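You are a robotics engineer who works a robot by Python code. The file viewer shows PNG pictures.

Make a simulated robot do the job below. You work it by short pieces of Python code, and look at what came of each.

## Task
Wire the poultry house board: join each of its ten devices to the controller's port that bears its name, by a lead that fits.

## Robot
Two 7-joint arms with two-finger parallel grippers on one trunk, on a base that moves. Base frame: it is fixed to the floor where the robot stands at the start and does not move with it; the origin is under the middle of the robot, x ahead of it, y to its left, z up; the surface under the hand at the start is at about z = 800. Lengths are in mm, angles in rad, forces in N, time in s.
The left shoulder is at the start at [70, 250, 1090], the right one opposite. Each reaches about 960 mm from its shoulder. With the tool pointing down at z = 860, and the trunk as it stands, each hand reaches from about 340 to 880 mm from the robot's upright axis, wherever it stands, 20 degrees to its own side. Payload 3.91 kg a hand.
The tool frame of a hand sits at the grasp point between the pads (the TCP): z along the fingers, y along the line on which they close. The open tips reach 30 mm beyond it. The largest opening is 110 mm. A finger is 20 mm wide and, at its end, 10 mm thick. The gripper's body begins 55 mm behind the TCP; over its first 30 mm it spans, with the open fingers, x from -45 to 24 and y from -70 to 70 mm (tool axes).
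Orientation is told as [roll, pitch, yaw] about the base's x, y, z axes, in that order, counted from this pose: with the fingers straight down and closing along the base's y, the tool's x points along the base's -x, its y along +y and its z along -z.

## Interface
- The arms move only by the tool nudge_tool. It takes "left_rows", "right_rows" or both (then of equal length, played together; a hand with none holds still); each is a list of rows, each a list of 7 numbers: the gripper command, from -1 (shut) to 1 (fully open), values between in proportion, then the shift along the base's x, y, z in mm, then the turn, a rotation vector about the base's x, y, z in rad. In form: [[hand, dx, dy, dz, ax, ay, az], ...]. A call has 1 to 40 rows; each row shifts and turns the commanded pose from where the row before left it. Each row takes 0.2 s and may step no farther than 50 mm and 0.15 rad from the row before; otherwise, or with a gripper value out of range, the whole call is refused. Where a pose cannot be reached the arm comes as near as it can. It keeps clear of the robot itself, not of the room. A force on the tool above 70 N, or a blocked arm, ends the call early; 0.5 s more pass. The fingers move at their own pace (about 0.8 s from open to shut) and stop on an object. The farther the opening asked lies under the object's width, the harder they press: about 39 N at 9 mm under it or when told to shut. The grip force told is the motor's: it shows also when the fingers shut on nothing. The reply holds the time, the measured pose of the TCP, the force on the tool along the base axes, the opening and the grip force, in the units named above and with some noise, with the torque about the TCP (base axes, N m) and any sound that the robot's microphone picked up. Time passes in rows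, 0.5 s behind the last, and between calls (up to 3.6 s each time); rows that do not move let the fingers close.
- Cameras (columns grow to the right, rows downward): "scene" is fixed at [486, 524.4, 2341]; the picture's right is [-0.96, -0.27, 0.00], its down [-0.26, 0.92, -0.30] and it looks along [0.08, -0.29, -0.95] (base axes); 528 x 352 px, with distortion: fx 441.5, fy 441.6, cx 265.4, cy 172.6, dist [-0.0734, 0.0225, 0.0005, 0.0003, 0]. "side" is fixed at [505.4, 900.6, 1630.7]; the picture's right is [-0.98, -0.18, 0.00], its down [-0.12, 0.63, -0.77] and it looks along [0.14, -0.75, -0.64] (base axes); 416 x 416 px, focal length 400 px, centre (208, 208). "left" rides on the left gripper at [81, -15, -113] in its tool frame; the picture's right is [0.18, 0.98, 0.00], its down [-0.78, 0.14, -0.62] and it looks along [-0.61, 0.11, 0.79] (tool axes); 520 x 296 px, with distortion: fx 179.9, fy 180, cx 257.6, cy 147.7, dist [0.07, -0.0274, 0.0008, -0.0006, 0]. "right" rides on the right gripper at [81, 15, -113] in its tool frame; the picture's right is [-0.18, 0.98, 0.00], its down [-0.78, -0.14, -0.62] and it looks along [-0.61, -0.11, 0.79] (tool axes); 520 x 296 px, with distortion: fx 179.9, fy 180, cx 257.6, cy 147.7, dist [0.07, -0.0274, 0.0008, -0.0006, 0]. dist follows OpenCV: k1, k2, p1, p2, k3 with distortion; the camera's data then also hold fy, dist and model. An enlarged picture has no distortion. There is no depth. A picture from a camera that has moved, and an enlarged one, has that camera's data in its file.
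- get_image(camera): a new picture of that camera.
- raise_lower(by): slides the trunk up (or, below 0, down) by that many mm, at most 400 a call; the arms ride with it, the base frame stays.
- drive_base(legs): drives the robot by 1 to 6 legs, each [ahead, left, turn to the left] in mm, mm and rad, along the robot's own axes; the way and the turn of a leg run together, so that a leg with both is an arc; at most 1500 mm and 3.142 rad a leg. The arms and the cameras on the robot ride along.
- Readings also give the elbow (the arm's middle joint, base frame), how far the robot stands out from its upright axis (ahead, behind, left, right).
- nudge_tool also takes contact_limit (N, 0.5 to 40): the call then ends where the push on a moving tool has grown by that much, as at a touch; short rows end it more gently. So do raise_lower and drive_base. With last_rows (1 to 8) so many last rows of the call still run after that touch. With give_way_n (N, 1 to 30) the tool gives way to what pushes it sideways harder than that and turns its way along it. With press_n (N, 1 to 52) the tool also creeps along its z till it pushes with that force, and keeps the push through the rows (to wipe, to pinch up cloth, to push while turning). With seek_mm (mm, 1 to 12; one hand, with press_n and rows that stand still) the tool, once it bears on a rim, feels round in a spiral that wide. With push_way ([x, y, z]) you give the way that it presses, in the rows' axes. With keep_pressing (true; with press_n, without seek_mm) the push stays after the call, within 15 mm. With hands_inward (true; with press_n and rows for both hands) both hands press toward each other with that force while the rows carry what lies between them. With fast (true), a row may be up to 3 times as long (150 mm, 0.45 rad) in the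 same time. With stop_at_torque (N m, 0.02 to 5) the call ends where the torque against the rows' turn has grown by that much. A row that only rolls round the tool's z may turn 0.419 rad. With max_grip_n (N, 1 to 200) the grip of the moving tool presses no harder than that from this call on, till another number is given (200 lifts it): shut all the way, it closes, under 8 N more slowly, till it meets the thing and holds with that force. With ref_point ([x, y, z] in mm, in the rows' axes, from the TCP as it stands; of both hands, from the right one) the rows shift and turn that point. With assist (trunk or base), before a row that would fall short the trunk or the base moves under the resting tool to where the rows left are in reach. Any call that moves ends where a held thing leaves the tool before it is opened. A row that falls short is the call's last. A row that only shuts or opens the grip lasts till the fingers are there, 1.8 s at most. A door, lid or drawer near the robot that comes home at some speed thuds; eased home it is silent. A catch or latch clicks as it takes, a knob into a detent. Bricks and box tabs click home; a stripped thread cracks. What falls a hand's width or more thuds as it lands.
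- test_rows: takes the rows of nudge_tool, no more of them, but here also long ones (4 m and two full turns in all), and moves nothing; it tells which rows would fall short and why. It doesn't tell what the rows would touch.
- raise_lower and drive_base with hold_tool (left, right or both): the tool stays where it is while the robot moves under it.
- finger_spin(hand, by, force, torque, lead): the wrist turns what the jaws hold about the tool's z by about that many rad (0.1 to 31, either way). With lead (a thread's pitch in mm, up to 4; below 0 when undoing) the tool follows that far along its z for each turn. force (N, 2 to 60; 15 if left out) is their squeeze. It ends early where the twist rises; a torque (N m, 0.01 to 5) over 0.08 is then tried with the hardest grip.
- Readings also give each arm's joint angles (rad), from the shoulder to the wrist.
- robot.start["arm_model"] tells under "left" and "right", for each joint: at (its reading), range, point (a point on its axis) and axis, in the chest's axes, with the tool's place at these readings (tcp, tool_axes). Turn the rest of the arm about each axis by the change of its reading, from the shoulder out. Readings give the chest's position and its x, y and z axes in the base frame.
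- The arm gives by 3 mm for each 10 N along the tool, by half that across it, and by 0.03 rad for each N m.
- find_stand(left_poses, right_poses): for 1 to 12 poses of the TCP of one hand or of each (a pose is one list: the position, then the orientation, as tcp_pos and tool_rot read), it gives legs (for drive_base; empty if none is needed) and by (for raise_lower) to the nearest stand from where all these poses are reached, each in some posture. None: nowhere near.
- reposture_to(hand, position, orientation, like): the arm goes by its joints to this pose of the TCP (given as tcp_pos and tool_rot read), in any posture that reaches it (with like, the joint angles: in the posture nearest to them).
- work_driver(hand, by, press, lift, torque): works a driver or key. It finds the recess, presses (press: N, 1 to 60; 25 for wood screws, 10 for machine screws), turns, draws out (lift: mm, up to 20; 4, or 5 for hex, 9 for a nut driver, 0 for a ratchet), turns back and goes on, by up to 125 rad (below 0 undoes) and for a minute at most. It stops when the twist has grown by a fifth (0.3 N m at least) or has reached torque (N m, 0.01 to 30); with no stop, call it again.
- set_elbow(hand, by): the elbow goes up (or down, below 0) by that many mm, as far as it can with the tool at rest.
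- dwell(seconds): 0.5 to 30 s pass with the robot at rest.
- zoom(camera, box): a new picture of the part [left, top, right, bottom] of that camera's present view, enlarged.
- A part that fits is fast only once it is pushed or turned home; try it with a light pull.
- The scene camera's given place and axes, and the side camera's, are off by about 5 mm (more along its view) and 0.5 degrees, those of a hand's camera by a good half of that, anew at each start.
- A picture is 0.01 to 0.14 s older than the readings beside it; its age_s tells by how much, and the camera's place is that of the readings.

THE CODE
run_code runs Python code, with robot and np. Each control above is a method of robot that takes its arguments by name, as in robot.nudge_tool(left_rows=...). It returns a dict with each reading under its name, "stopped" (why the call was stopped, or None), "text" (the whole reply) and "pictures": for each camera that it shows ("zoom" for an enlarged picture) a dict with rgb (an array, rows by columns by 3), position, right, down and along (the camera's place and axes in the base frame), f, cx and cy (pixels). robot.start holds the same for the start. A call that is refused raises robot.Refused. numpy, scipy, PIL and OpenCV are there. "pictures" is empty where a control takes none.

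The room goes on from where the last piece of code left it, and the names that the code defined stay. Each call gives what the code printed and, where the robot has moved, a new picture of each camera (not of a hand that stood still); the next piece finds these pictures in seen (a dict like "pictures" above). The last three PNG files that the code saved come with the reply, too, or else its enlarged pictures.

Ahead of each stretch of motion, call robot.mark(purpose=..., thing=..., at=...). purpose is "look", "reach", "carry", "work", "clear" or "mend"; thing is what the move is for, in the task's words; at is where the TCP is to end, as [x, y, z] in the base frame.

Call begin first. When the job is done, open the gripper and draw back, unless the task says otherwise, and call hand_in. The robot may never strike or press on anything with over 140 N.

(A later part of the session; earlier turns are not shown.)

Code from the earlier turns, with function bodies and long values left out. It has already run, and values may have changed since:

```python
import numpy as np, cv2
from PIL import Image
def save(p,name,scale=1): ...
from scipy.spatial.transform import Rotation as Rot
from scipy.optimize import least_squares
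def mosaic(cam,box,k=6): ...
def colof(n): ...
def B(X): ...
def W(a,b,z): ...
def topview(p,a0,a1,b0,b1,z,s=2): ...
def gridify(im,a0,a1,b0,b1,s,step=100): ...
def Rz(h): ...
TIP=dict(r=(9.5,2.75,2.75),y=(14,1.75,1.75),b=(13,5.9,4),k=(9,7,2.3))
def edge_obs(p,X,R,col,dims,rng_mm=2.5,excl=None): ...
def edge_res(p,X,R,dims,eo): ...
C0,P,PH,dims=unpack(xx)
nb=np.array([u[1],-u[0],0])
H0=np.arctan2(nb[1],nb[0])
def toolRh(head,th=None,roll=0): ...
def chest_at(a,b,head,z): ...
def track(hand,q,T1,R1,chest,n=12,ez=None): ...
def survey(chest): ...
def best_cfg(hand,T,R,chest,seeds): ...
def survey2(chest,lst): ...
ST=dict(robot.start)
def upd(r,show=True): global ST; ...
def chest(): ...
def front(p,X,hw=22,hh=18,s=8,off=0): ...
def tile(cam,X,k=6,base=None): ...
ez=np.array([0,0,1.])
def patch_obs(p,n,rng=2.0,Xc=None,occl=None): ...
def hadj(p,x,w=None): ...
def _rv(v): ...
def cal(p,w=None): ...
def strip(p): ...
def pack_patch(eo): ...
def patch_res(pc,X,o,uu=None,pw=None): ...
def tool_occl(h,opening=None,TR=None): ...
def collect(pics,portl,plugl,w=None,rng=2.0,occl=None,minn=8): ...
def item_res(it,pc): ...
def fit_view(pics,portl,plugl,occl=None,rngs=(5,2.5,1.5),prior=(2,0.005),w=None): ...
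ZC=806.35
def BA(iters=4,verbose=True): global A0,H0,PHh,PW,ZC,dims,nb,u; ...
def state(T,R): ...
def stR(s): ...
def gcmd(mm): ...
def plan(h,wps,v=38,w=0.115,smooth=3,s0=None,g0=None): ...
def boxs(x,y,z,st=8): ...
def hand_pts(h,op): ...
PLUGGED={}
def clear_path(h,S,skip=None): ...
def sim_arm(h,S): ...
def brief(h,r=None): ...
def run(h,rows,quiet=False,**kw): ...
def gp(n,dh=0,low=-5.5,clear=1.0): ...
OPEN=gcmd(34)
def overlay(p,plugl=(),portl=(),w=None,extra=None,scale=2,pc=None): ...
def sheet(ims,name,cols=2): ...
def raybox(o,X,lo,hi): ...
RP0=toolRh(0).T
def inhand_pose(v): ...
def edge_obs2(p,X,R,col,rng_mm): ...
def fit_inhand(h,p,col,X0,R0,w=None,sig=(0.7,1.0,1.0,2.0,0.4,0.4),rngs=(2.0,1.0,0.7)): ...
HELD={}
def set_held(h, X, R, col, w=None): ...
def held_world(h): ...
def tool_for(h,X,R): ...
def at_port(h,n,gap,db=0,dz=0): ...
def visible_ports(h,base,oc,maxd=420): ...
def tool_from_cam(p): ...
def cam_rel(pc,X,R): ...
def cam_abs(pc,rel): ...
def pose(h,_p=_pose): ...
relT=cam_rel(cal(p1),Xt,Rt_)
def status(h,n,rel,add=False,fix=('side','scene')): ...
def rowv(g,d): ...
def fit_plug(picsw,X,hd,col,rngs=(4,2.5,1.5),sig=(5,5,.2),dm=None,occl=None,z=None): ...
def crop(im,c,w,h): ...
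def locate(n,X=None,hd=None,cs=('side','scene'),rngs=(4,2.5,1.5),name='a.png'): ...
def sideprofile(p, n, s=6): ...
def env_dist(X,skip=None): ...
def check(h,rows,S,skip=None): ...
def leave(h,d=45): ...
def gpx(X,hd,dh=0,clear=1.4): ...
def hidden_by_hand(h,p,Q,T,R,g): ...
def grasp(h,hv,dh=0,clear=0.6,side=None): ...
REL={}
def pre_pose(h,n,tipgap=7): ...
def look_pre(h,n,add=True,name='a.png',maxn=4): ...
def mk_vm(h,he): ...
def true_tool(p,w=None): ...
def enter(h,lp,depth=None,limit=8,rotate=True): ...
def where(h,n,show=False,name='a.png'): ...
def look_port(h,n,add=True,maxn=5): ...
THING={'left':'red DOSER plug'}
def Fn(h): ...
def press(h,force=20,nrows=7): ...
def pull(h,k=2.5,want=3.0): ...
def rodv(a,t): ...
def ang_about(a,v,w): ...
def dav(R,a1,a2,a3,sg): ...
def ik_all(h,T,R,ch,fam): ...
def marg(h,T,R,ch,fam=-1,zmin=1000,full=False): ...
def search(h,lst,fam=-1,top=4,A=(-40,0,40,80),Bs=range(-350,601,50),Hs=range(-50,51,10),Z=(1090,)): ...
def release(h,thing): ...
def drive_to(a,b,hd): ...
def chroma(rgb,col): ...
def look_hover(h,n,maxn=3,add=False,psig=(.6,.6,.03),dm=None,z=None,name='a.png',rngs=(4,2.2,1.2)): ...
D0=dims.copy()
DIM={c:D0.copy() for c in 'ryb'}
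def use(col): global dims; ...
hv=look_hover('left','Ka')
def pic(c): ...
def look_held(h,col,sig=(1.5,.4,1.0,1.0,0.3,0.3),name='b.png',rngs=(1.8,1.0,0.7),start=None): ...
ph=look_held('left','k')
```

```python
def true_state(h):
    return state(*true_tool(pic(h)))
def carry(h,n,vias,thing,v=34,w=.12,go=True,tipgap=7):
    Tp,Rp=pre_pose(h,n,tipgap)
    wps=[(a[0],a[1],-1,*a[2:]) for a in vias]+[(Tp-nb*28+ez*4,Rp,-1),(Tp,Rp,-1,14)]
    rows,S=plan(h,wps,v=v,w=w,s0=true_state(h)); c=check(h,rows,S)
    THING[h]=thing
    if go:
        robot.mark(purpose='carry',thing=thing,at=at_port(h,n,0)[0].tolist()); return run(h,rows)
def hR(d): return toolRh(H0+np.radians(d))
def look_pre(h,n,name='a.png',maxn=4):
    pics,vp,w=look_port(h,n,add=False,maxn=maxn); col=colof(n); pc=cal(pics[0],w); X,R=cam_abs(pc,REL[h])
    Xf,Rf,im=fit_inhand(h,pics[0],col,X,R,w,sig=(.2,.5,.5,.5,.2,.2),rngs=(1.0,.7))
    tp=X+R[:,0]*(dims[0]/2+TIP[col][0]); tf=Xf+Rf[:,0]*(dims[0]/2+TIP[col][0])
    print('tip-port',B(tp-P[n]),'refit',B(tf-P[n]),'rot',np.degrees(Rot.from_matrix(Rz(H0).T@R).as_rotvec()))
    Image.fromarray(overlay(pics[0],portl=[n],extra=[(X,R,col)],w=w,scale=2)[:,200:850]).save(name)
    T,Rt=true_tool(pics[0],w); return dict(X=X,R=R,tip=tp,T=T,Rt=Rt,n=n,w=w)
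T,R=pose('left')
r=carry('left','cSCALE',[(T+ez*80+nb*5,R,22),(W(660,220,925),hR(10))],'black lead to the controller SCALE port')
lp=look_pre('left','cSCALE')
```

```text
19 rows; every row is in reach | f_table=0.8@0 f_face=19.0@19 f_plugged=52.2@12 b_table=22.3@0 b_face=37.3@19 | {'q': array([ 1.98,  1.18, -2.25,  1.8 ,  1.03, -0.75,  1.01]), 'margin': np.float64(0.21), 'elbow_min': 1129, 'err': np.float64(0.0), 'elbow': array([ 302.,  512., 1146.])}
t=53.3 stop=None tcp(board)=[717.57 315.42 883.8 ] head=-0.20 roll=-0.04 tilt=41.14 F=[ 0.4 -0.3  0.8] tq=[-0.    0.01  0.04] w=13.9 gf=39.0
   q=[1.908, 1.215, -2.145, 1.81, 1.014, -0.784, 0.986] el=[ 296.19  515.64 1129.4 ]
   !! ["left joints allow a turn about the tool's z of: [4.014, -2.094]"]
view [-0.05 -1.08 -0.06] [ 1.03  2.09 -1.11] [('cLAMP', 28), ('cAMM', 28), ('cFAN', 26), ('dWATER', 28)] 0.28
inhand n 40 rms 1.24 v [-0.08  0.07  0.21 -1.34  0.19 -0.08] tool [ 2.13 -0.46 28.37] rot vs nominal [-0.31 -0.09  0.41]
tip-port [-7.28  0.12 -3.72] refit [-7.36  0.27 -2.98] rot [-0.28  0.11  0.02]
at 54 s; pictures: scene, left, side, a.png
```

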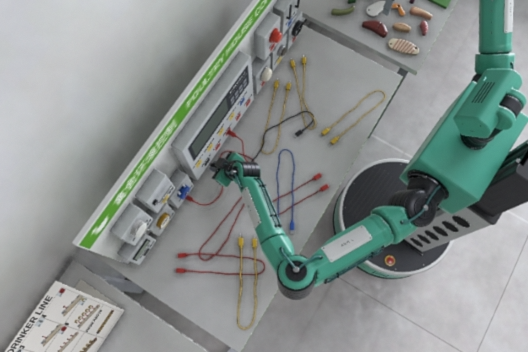

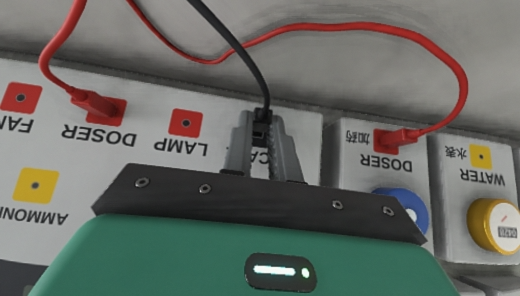

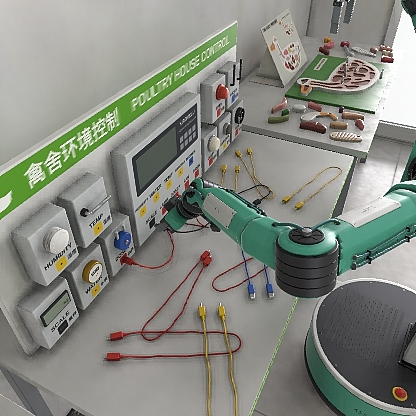

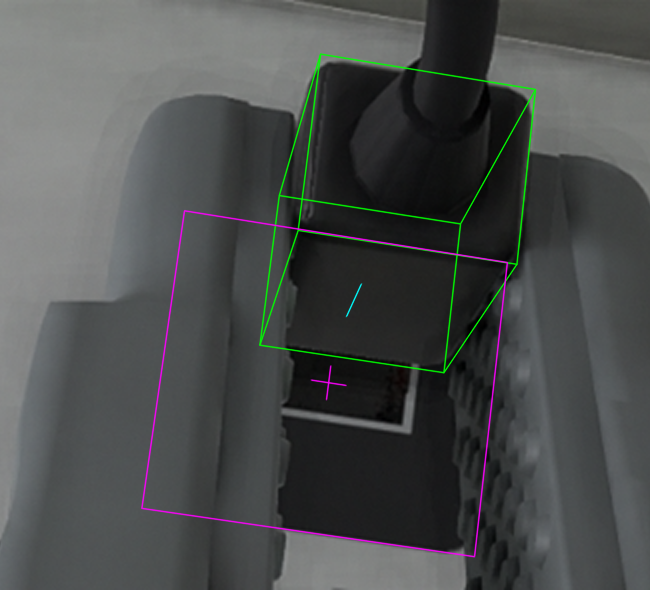

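```python
r=enter('left',lp)
wh=where('left','cSCALE',show=True)
```

```text
t=56.0 stop=stopped in row 9 (left hand): the force on the tool changed by as much as was asked; the commanded pose now lies on the row's line, as far along as the tool got tcp(board)=[728.76 314.85 887.7 ] head=-0.33 roll=0.00 tilt=41.25 F=[ 0.43 -0.4   0.4 ] tq=[-0.01 -0.    0.  ] w=13.9 gf=38.6
   q=[1.899, 1.192, -2.131, 1.77, 1.045, -0.777, 0.956] el=[ 301.98  514.69 1132.3 ]
   !! ["left joints allow a turn about the tool's z of: [4.014, -2.094]", "stopped in row 9 (left hand): the force on the tool changed by as much as was asked; the commanded pose now lies on the row's line, as far along as the tool got"]
view [-0.64 -0.89 -1.46] [-1.79 -0.75 -0.65] [('cLAMP', 28), ('cAMM', 22), ('dWATER', 28)] 0.3
front-port [-4.09  0.46  0.02] tip-port [4.91 0.44 0.02] rot [-0.24  0.03 -0.12]
at 56 s; pictures: scene, left, side, a.png
```

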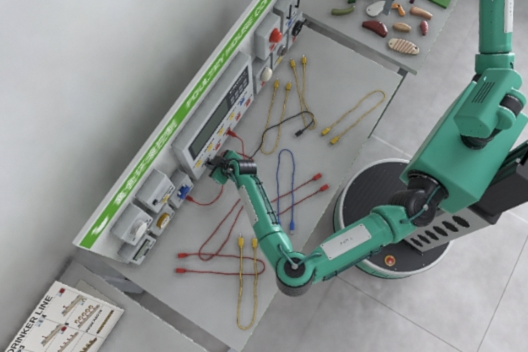

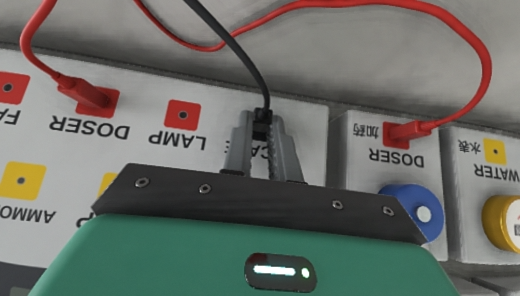

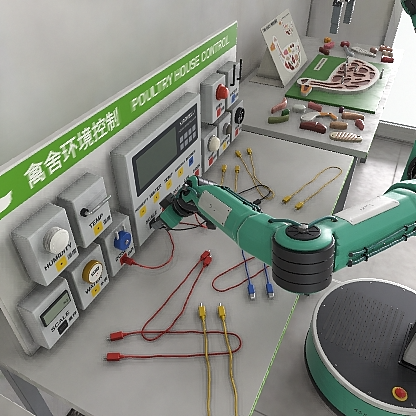

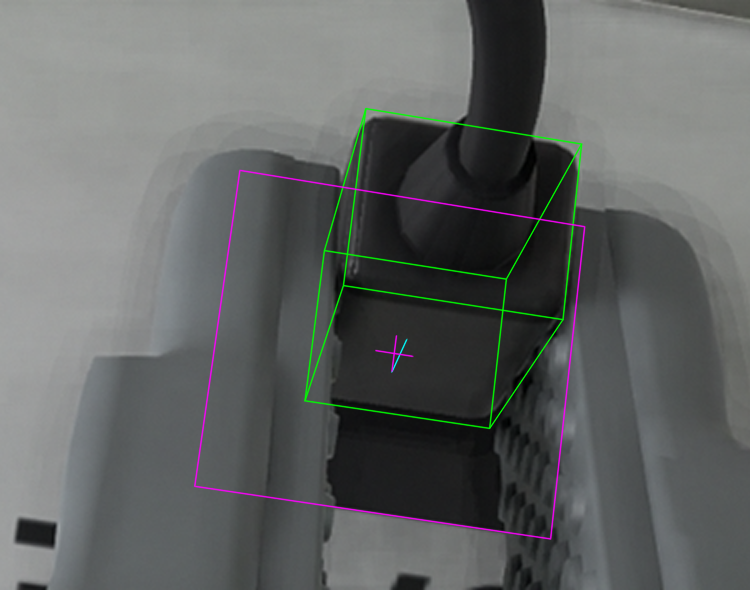

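```python
def pull(h,k=2.4,want=3.5):
    d=(-Fn(h)+want)/k; m=max(2,int(np.ceil(d/2.2)))
    r=run(h,[rowv(-1,-nb*d/m)]*m+[rowv(-1,0*nb)]*2,quiet=True); print('pulled',round(d,1),'F',B(np.array(ST[h+'_force'])),r['stopped'],[l for l in r['text'].split('\n') if 'heard' in l]); return Fn(h)
def brief(h,r=None):
    s=state(*pose(h))
    print(f"t={ST['time_s']} tcp={B(s[:3])} hd={np.degrees(s[3]-H0):.1f} roll={np.degrees(s[4]):.1f} tilt={-np.degrees(s[5]):.1f} F={B(np.array(ST[h+'_force']))} w={ST[h+'_grip_width']} gf={ST[h+'_gripper_force']} q={np.array(ST[h+'_joint angles'])} el={np.round(B(np.array(ST[h+'_elbow'])))}")
    if r is not None:
        known=('time_s','left_','right_','trunk','robot x','stands out','chest','left joints allow','right joints allow')
        ex=[l[:110] for l in r['text'].split('\n') if not l.startswith(known)]
        if ex: print('   !!',ex)
def top(name='c.png',cam='scene',box=None,k=3,s=1.2):
    ps=mosaic(cam,box or {'scene':[130,40,400,340],'side':[60,130,360,416]}[cam],k); ext=(300,800,-420,820)
    Image.fromarray(gridify(topview(cal(ps),*ext,804,s),*ext,s)).save(name); return ps
ok=press('left'); print('snap',ok)
if ok:
    pull('left'); wh=where('left','cSCALE'); PLUGGED['cSCALE']='Ka'
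ps=top()
```

```text
t=57.6 tcp=[735.49 316.04 888.5 ] hd=-0.4 roll=-0.0 tilt=40.3 F=[-17.57  -1.46   0.6 ] w=13.9 gf=39.4 q=[ 1.89  1.17 -2.13  1.74  1.09 -0.78  0.92] el=[ 308.  512. 1132.]
   !! ['heard: snap']
snap True
pulled 8.8 F [ 3.02 -0.39 -1.1 ] None []
view [-1.02 -0.79 -1.53] [-1.36  0.11  0.57] [('cLAMP', 28), ('cAMM', 14), ('dWATER', 28)] 0.25
front-port [ 1.01  0.53 -0.02] tip-port [10.01  0.49 -0.01] rot [-0.28 -0.05 -0.22]
at 59 s; pictures: scene, left, side, c.png
```

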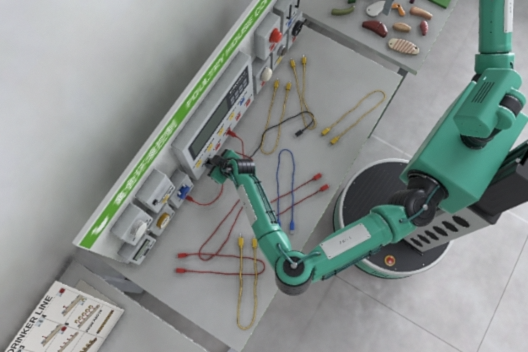

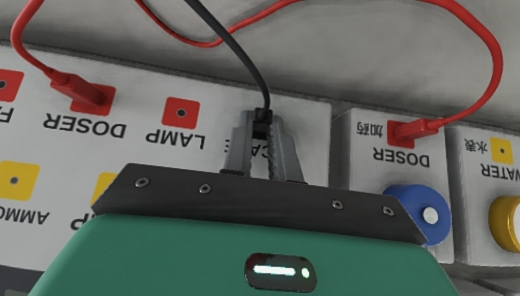

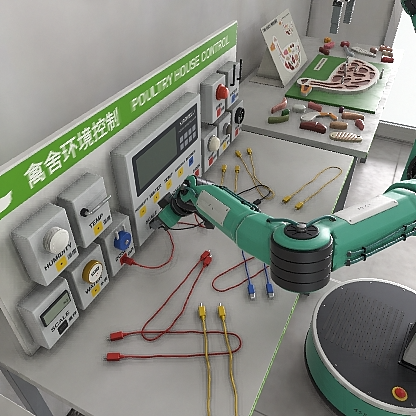

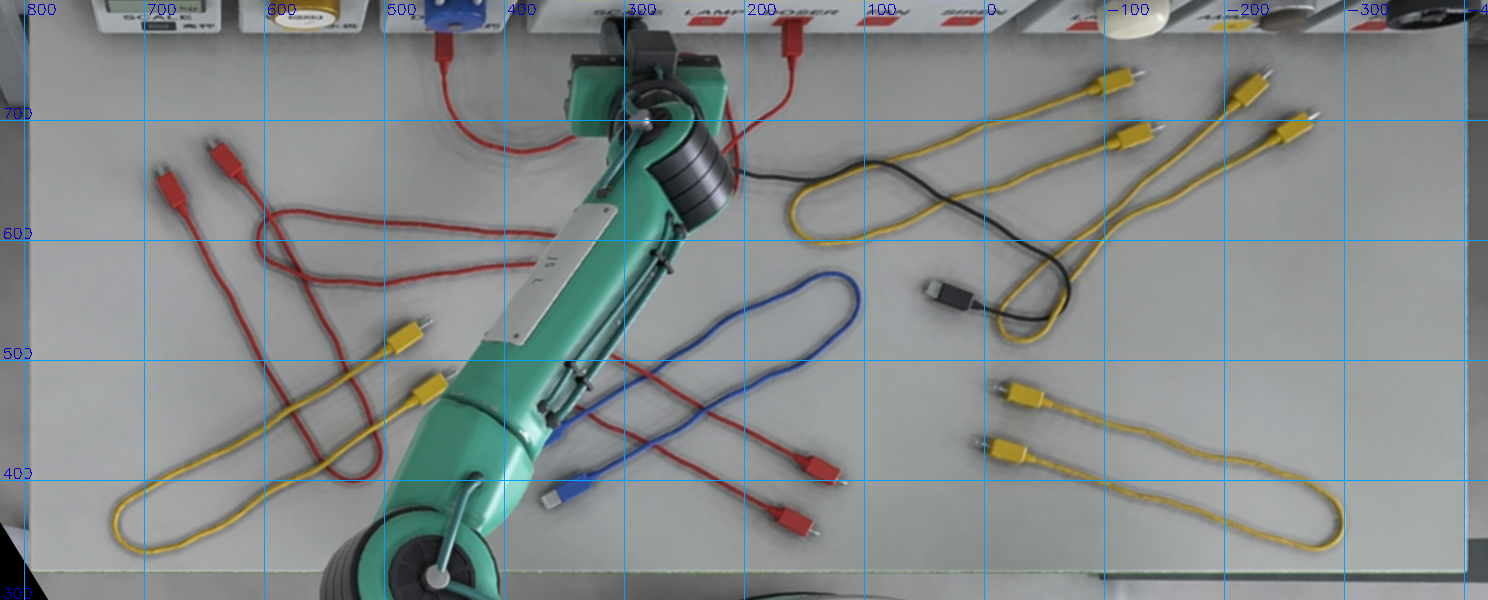

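```python
a=tile('scene',W(550,-30,803),6); b=tile('side',W(550,-30,803),6); c=tile('right',W(550,-30,803),6)
sheet([overlay(a,scale=1.8),overlay(b,scale=1.6),overlay(c,scale=1.8)],'a.png')
```

```text
at 59 s; pictures: a.png
```

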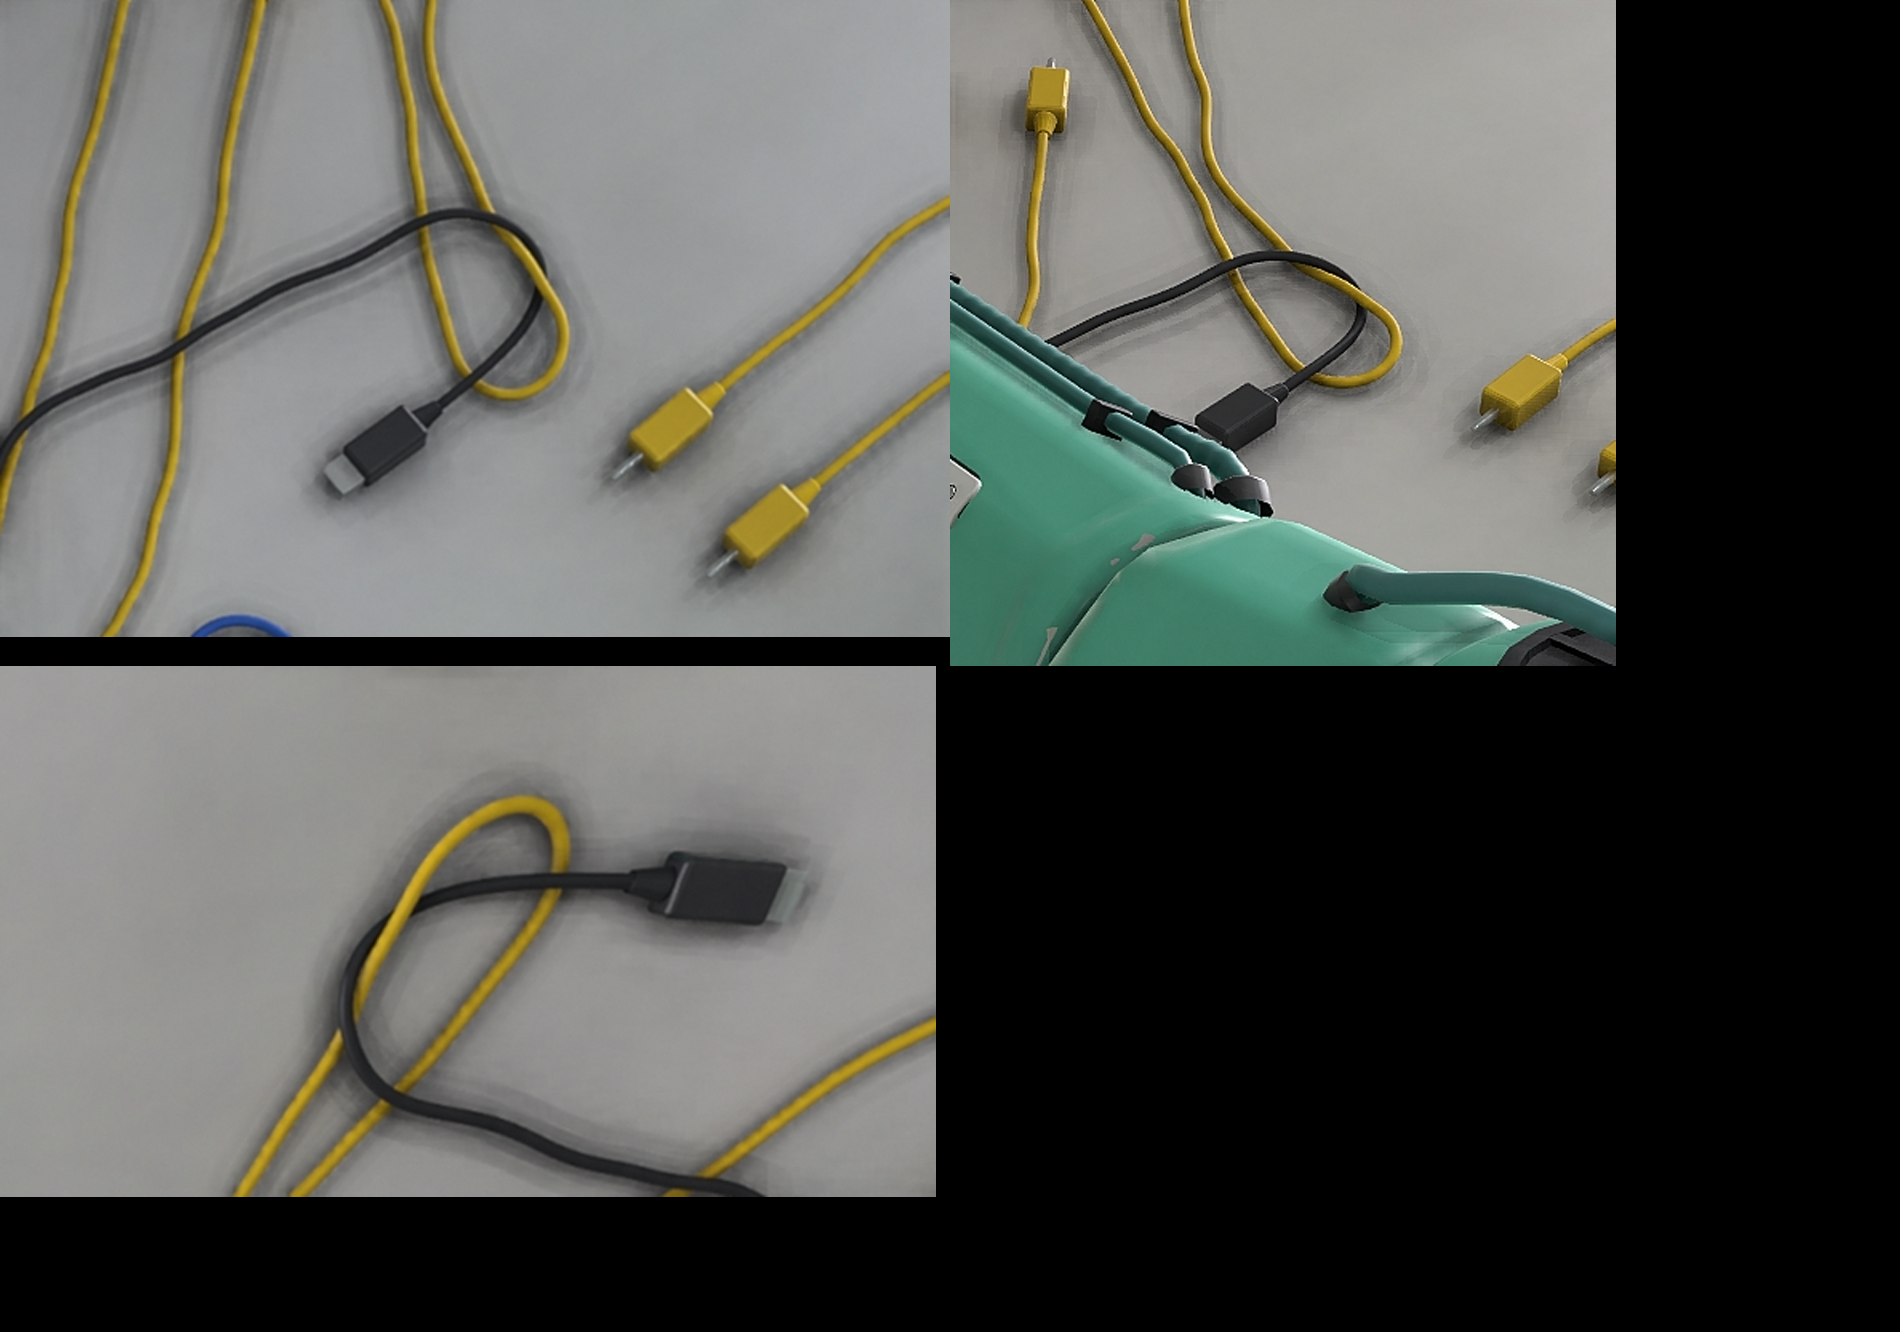

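```python
def fit_plug(picsw,X,hd,col,rngs=(4,2.5,1.5),sig=(5,5,.2),dm=None,z=None):
    dm=dims if dm is None else dm; z=ZC if z is None else z
    v=np.array([X[0],X[1],hd]); v0=v.copy()
    for rg in rngs:
        Xv=np.array([v[0],v[1],z])
        EO=[(pc,edge_obs(pc,Xv,Rz(v[2]),col,dm,rg)) for pc in picsw]
        f=lambda v:np.concatenate([edge_res(pc,np.array([v[0],v[1],z]),Rz(v[2]),dm,eo)/1.0 for pc,eo in EO]+[(v-v0)/sig])
        s=least_squares(f,v,loss='soft_l1'); v=s.x
    return np.array([v[0],v[1],z]),v[2],[len(eo) for _,eo in EO],np.sqrt(np.mean(s.fun**2))
def relocate(n,a,b,hd,cs=('side','scene'),name='a.png'):
    X,h=locate(n,W(a,b,ZC),H0+np.radians(hd),cs,(5,4,2.5,1.5),name); P[n]=X; PH[n]=h
relocate('Kb2',554,28,72,('scene','right'))
def goto_plug(h,n,vias=(),dh=0,go=True,thing='',rel=None,hov=None,v=38):
    T,R=gpx(P[n],PH[n],dh); Th=T+(ez*45 if hov is None else hov)
    wps=([leave(h)] if rel else [])+[(a[0],a[1],OPEN,*a[2:]) for a in vias]+[(Th+ez*30,R,OPEN),(Th,R,OPEN,18)]
    rows,S=plan(h,wps,g0=OPEN if rel else None,v=v); check(h,rows,S,rel); print('at grasp',{k:v[0] for k,v in clear_path(h,[np.r_[state(T,R),OPEN]]).items() if v[0]<40},'margin',marg(h,T,R,chest()))
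    if go:
        if rel: release(h,THING[h])
        robot.mark(purpose='reach',thing=thing,at=T.tolist()); return run(h,rows)
goto_plug('left','Kb2',go=False,rel='cSCALE')
```

```text
Kb2 at [553.04  25.23 805.78] 69.1 moved [-0.96 -2.77  0.  ] -2.9 [36, 36] 0.9
17 rows; every row is in reach | f_table=46.4@17 f_face=2.7@0 f_plugged=49.3@7 b_face=21.0@0 b_knob=55.2@0 | {'q': array([ 1.69,  0.36, -1.88,  1.89,  1.37, -1.95,  2.81]), 'margin': np.float64(0.04), 'elbow_min': 1125, 'err': np.float64(0.0), 'elbow': array([ 499.,  251., 1125.])}
at grasp {'f_table': 1.4, 'b_table': 23.1} margin 0.15006781343863018
at 59 s; pictures: scene, side, a.png
```

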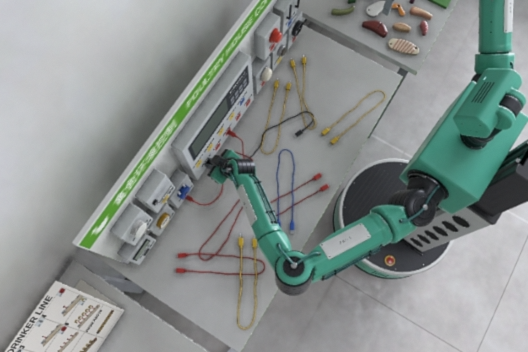

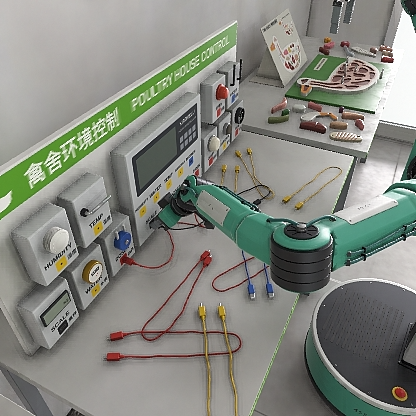

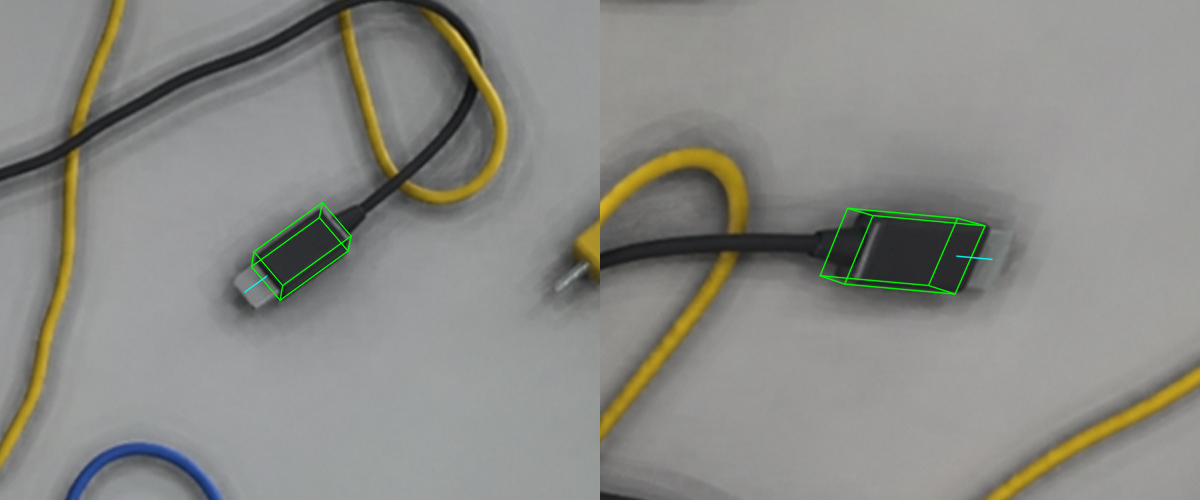

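```python
P['Kb2']=W(553.5,26.8,ZC)
r=goto_plug('left','Kb2',dh=-6,rel='cSCALE',thing='black lead for the scale, second plug')
hv=look_hover('left','Kb2',psig=(3,3,.08),rngs=(2.5,2,1.2,.8))
```

```text
16 rows; every row is in reach | f_table=46.4@16 f_face=2.7@0 f_plugged=51.3@7 b_face=21.0@0 b_knob=55.2@0 | {'q': array([ 1.7 ,  0.38, -1.89,  1.94,  1.32, -1.92,  2.74]), 'margin': np.float64(0.07), 'elbow_min': 1129, 'err': np.float64(0.0), 'elbow': array([ 497.,  257., 1129.])}
at grasp {'f_table': 1.4, 'b_table': 23.1} margin 0.21028513491060075
t=63.8 tcp=[544.44  11.85 877.4 ] hd=63.5 roll=0.5 tilt=40.1 F=[0.18 0.47 0.5 ] w=33.8 gf=0.0 q=[ 1.85  0.32 -2.06  1.94  1.43 -1.77  2.77] el=[ 492.  238. 1186.]
hover Kb2 w [-1.11 -1.65 -2.9 ] [-0.99 -3.27  0.41] [('cSIREN', 28), ('cFAN', 13), ('cSIREN', 13), ('cFAN', 28)] 88 rms 0.44 plug moved [-0.94 -2.23  0.  ] 0.1 true-read [ 0.99 -0.7  -1.47]
at 64 s; pictures: scene, left, side, a.png
```

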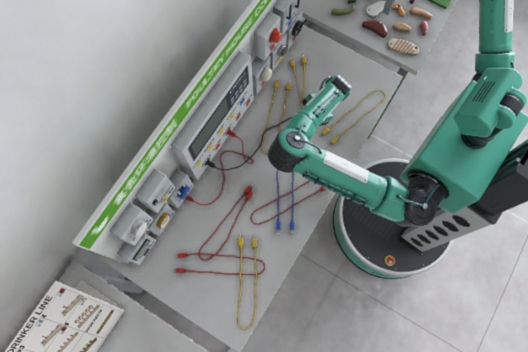

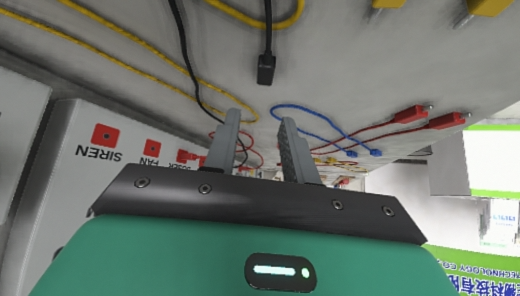

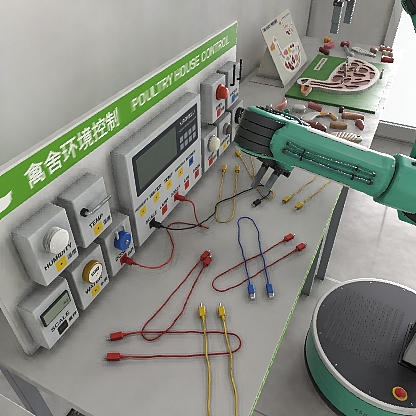

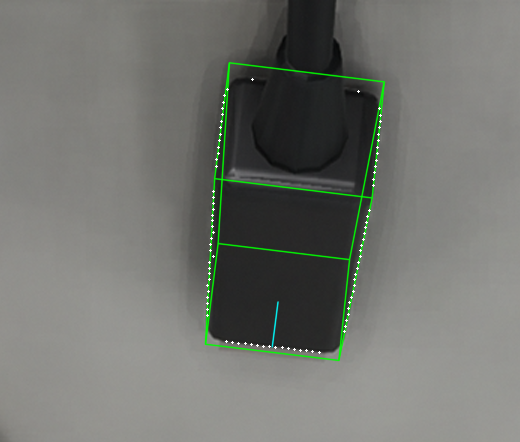

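```python
def look_hover2(h,n,maxn=4,name='a.png',rngs=(2.5,2,1.2,.8),z=None):
    z=ZC if z is None else z
    base=pic(h); T,R=pose(h); g=ST[h+'_grip_width']/2; col=colof(n)
    oc=lambda p,Q:hidden_by_hand(h,p,Q,T,R,g)
    vp=[m for m in visible_ports(h,base,oc,500) if np.linalg.norm(P[m]-base['position'])>110][:maxn]
    pics=[tile(h,P[m],6,base) for m in vp]; w,items,e=fit_view(pics,vp,[],occl=oc,prior=(1.,.0015),rngs=(4,2,1.2))
    pp=tile(h,P[n],6,base); pc=cal(pp,w); v=np.r_[P[n][:2],PH[n]]; XR=lambda v:(np.array([v[0],v[1],z]),Rz(v[2]))
    for rg in rngs:
        eo=edge_obs2(pc,*XR(v),col,rg); s=least_squares(lambda v:edge_res(pc,*XR(v),dims,eo),v,loss='soft_l1',f_scale=2); v=s.x
    X,Rp=XR(v); Tt,Rt=true_tool(pp,w)
    print('hover',n,'w',w[:3],w[3:]*1e3,[i[2] for i in items],len(eo),'rms',np.sqrt(np.mean(s.fun**2)).round(2),'plug moved',B(X-P[n]),np.degrees(v[2]-PH[n]).round(1),'true-read',B(Tt-T))
    im=overlay(pp,extra=[(X,Rp,col)],w=w,scale=1.5); Image.fromarray(im[:,130:650]).save(name)
    return dict(X=X,hd=v[2],T=Tt,R=Rt,w=w,n=n,z=z)
def sane(hv): return np.linalg.norm(hv['w'][:3])<3.2 and np.linalg.norm(hv['w'][3:])<0.006
hv=look_hover2('left','Kb2')
if sane(hv) and np.linalg.norm(hv['X']-P['Kb2'])<3:
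    r=grasp('left',hv,dh=-6); ph=look_held('left','k')
```

```text
hover Kb2 w [-1.22 -1.67 -1.65] [-0.63  0.84  0.17] ['cSIREN', 'cFAN', 'cSIREN', 'cFAN'] 88 rms 0.93 plug moved [-0.89 -0.99  0.  ] 0.1 true-read [ 0.79 -0.79 -0.49]
{'f_table': (0.6, 6), 'b_table': (22.3, 6)}
t=65.8 tcp=[544.39  12.04 831.4 ] hd=63.0 roll=-0.1 tilt=39.6 F=[-0.33  0.43  1.  ] w=13.9 gf=39.3 q=[ 1.78  0.3  -2.1   1.92  1.36 -1.72  2.81] el=[ 498.  231. 1156.]
inhand n 45 rms 0.63 v [ 0.1  -0.14 -1.01  0.61  0.07 -0.37] tool [ 2.   -1.12 29.8 ] rot vs nominal [-0.34  0.61  0.11]
held: rel [  2.24 -23.23 155.71] plug centre from fingertip centre (fwd,side,up) [-1.28 -0.14 -1.39] rot [-0.37  0.61  0.07] tilt 39.64 z-ZC 1.4
at 66 s; pictures: scene, left, side, a.png, b.png
```

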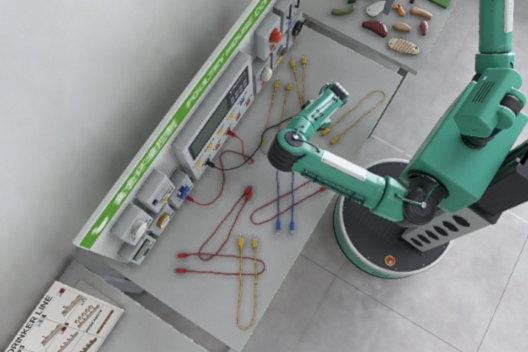

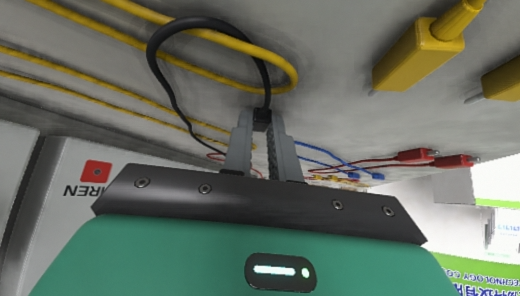

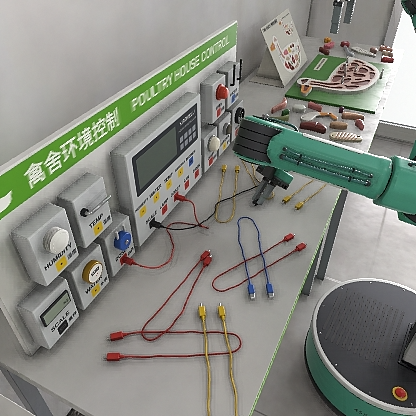

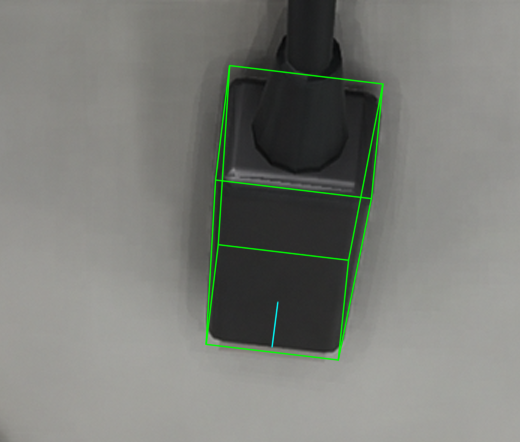

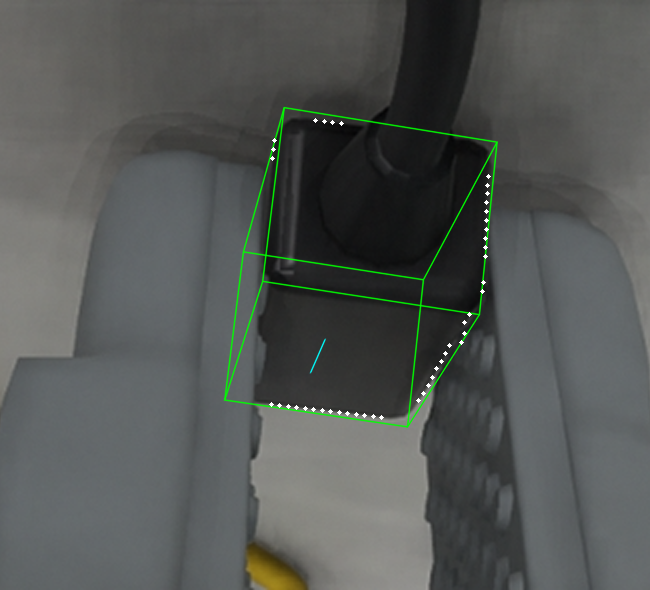

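```python
T,R=pose('left')
rows,S=plan('left',[(T+ez*70,R,-1,22),(W(550,70,1040),hR(45),-1),(W(570,330,1110),hR(20),-1)],v=28,s0=true_state('left')); check('left',rows,S)
robot.mark(purpose='carry',thing='black lead to the SCALE device port',at=at_port('left','dSCALE',0)[0].tolist())
r=run('left',rows)
m=mosaic('side',[100,120,350,330],3); save(m,'a.png',1.3)
```

```text
21 rows; every row is in reach | f_table=2.4@0 b_table=24.3@0 | {'q': array([ 2.41,  1.4 , -1.98,  2.14,  1.27, -1.57,  1.13]), 'margin': np.float64(0.2), 'elbow_min': 1149, 'err': np.float64(0.0), 'elbow': array([ 213.,  547., 1149.])}
t=70.6 tcp=[ 571.24  332.42 1108.3 ] hd=20.3 roll=-0.3 tilt=40.3 F=[-0.52 -0.36 -0.7 ] w=13.9 gf=38.7 q=[ 2.37  1.41 -1.94  2.15  1.26 -1.57  1.14] el=[ 211.  550. 1143.]
at 71 s; pictures: scene, left, side, a.png
```

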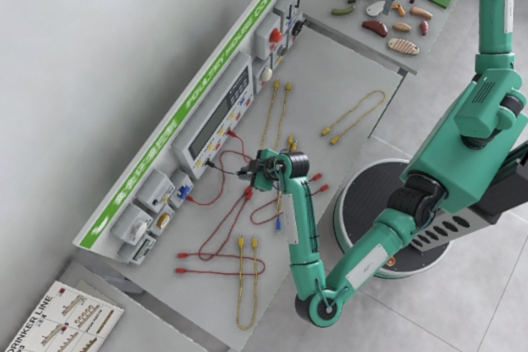

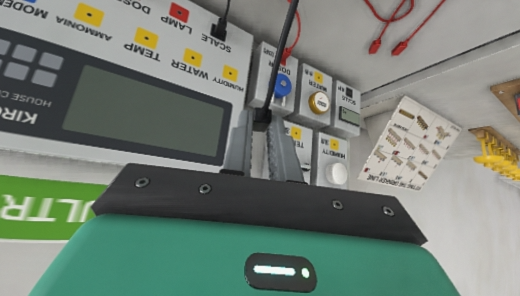

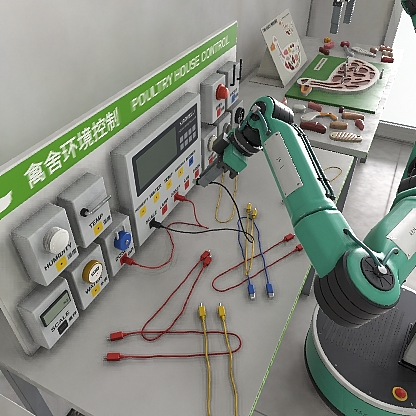

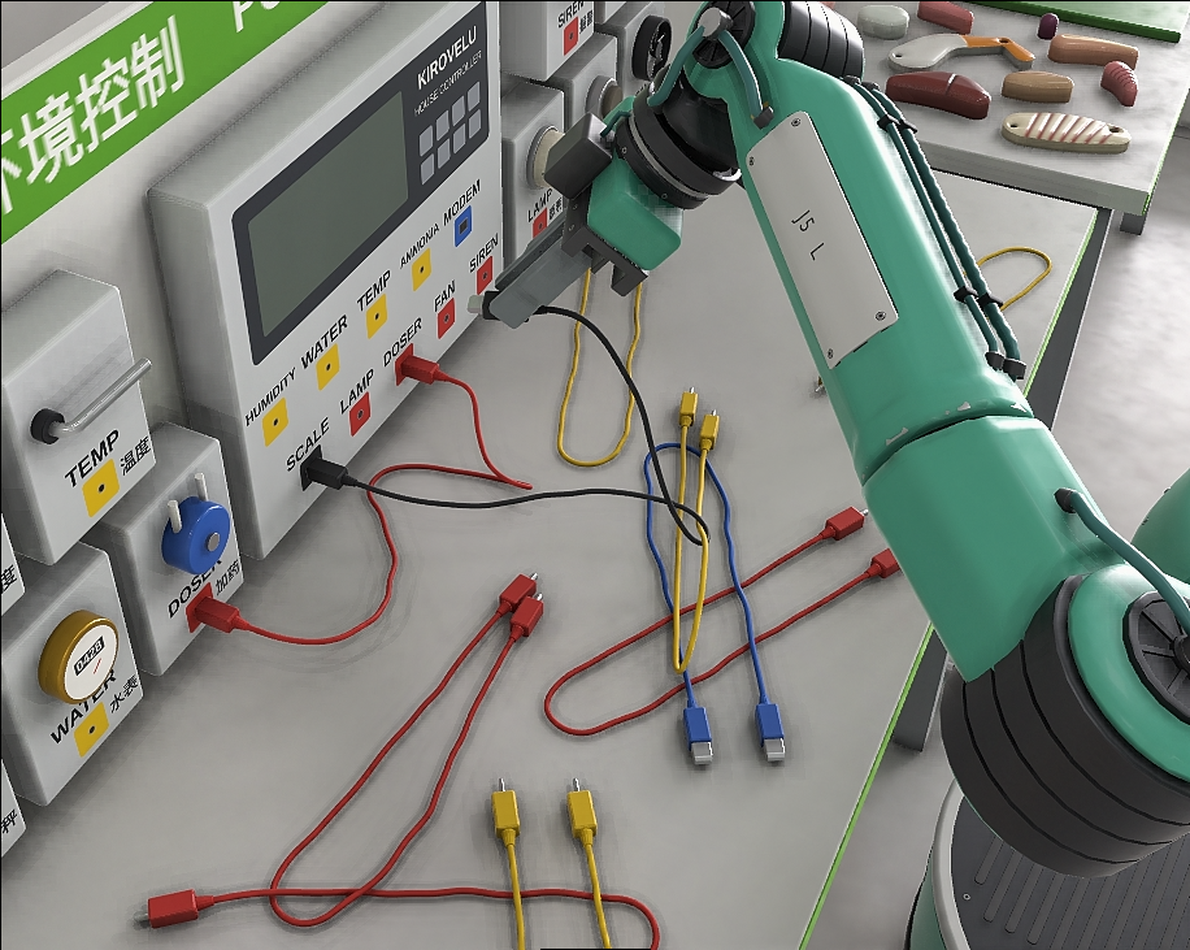

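```python
a=mosaic('side',[215,185,285,285],6); b=mosaic('scene',[250,115,320,200],6); c=mosaic('right',[340,0,520,100],5)
save(a,'a.png',1.5); save(b,'b.png',1.4); save(c,'c.png',1.3)
```

```text
at 71 s; pictures: a.png, b.png, c.png
```

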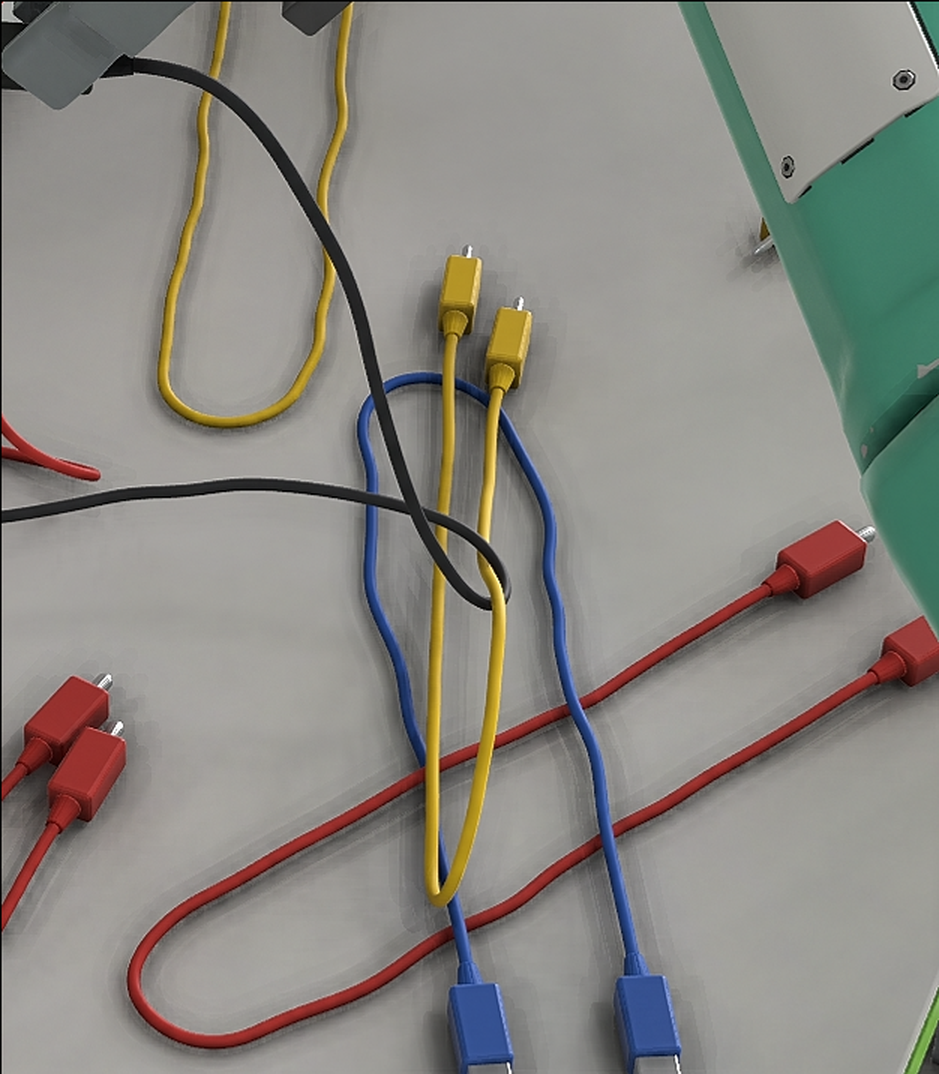

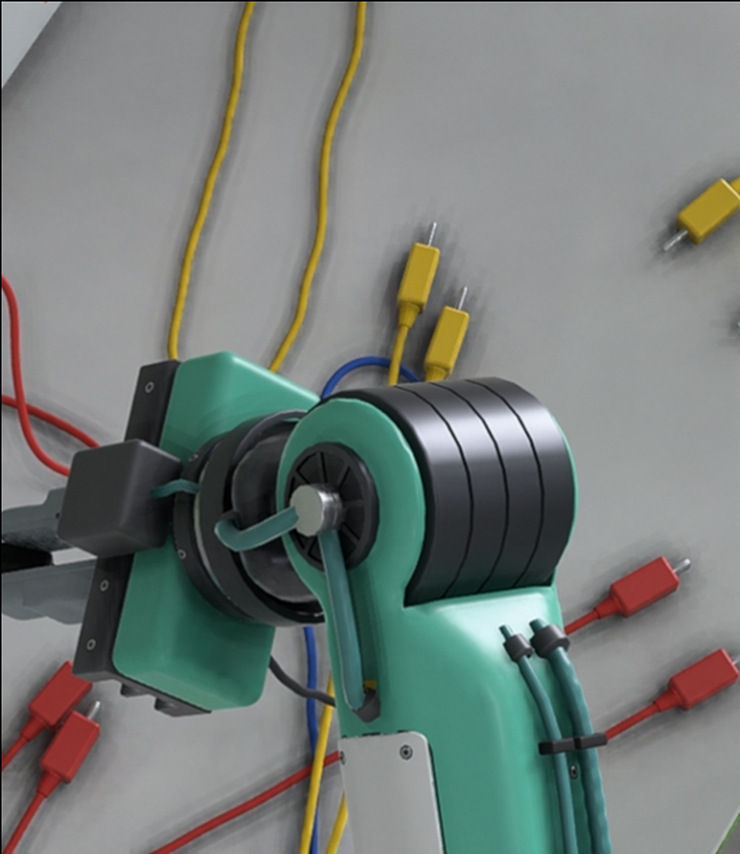

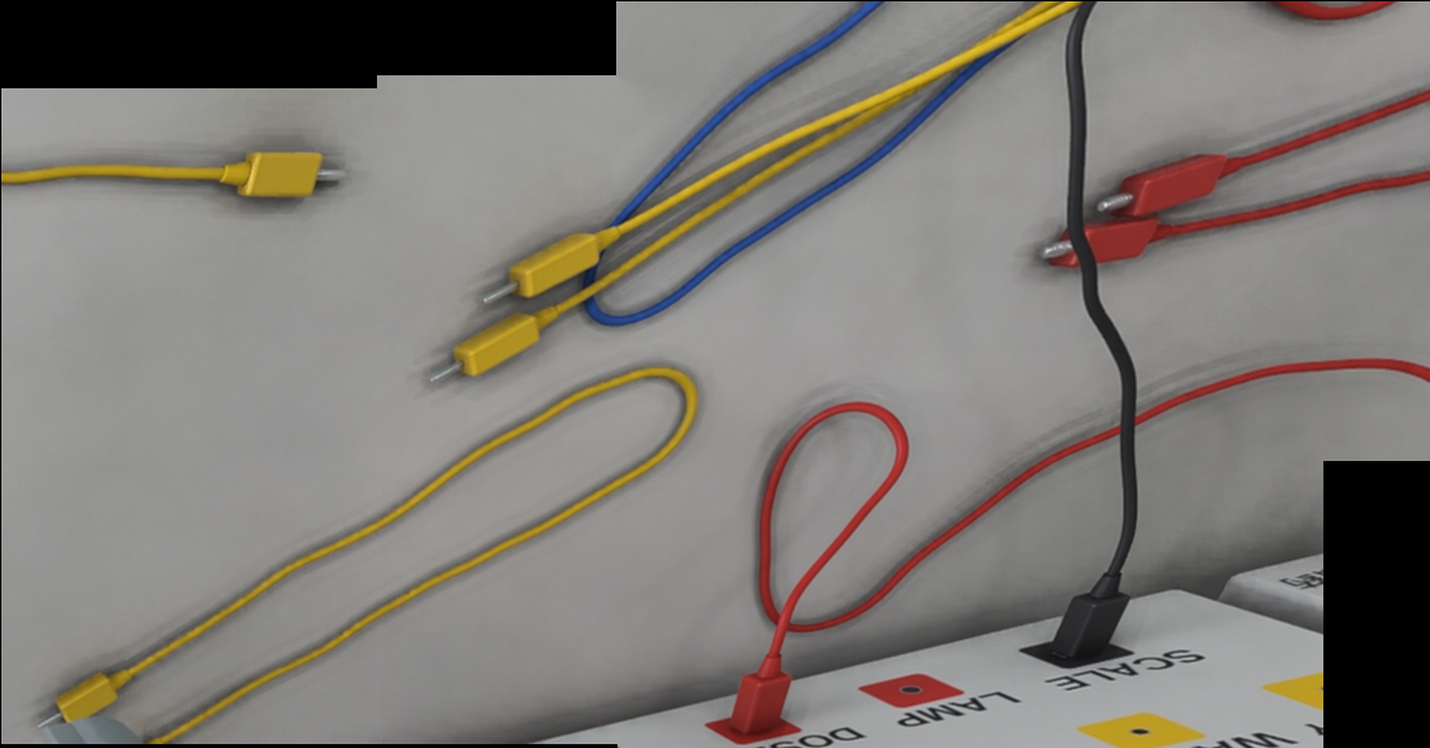

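```python
r=carry('left','dSCALE',[(W(630,520,1090),hR(8)),(W(660,670,940),hR(0))],'black lead to the SCALE device port',v=28)
lp=look_pre('left','dSCALE')
ps=top()
```

```text
22 rows; every row is in reach | f_table=46.5@22 f_face=20.8@22 f_knob=22.5@22 b_face=38.8@22 b_knob=31.8@22 | {'q': array([ 1.84,  1.31, -2.23,  0.88,  2.27, -0.68, -0.61]), 'margin': np.float64(0.31), 'elbow_min': 1085, 'err': np.float64(0.0), 'elbow': array([ 266.,  535., 1108.])}
t=76.3 tcp=[713.82 684.17 877.2 ] hd=0.0 roll=0.4 tilt=40.6 F=[-0.37  0.93  0.2 ] w=13.8 gf=39.0 q=[ 1.76  1.35 -2.08  0.92  2.15 -0.69 -0.55] el=[ 253.  538. 1101.]
view [ 1.33  0.56 -0.84] [0.26 0.08 0.53] [('dWATER', 28)] 0.25
inhand n 33 rms 1.49 v [ 0.03  0.39  0.2  -0.78  0.06 -0.05] tool [ 1.23  0.98 31.2 ] rot vs nominal [-0.43 -0.12  0.34]
tip-port [-8.81 -1.32  1.13] refit [-8.79 -0.91  1.63] rot [-0.    0.03  0.28]
at 77 s; pictures: scene, left, side, a.png, c.png
```

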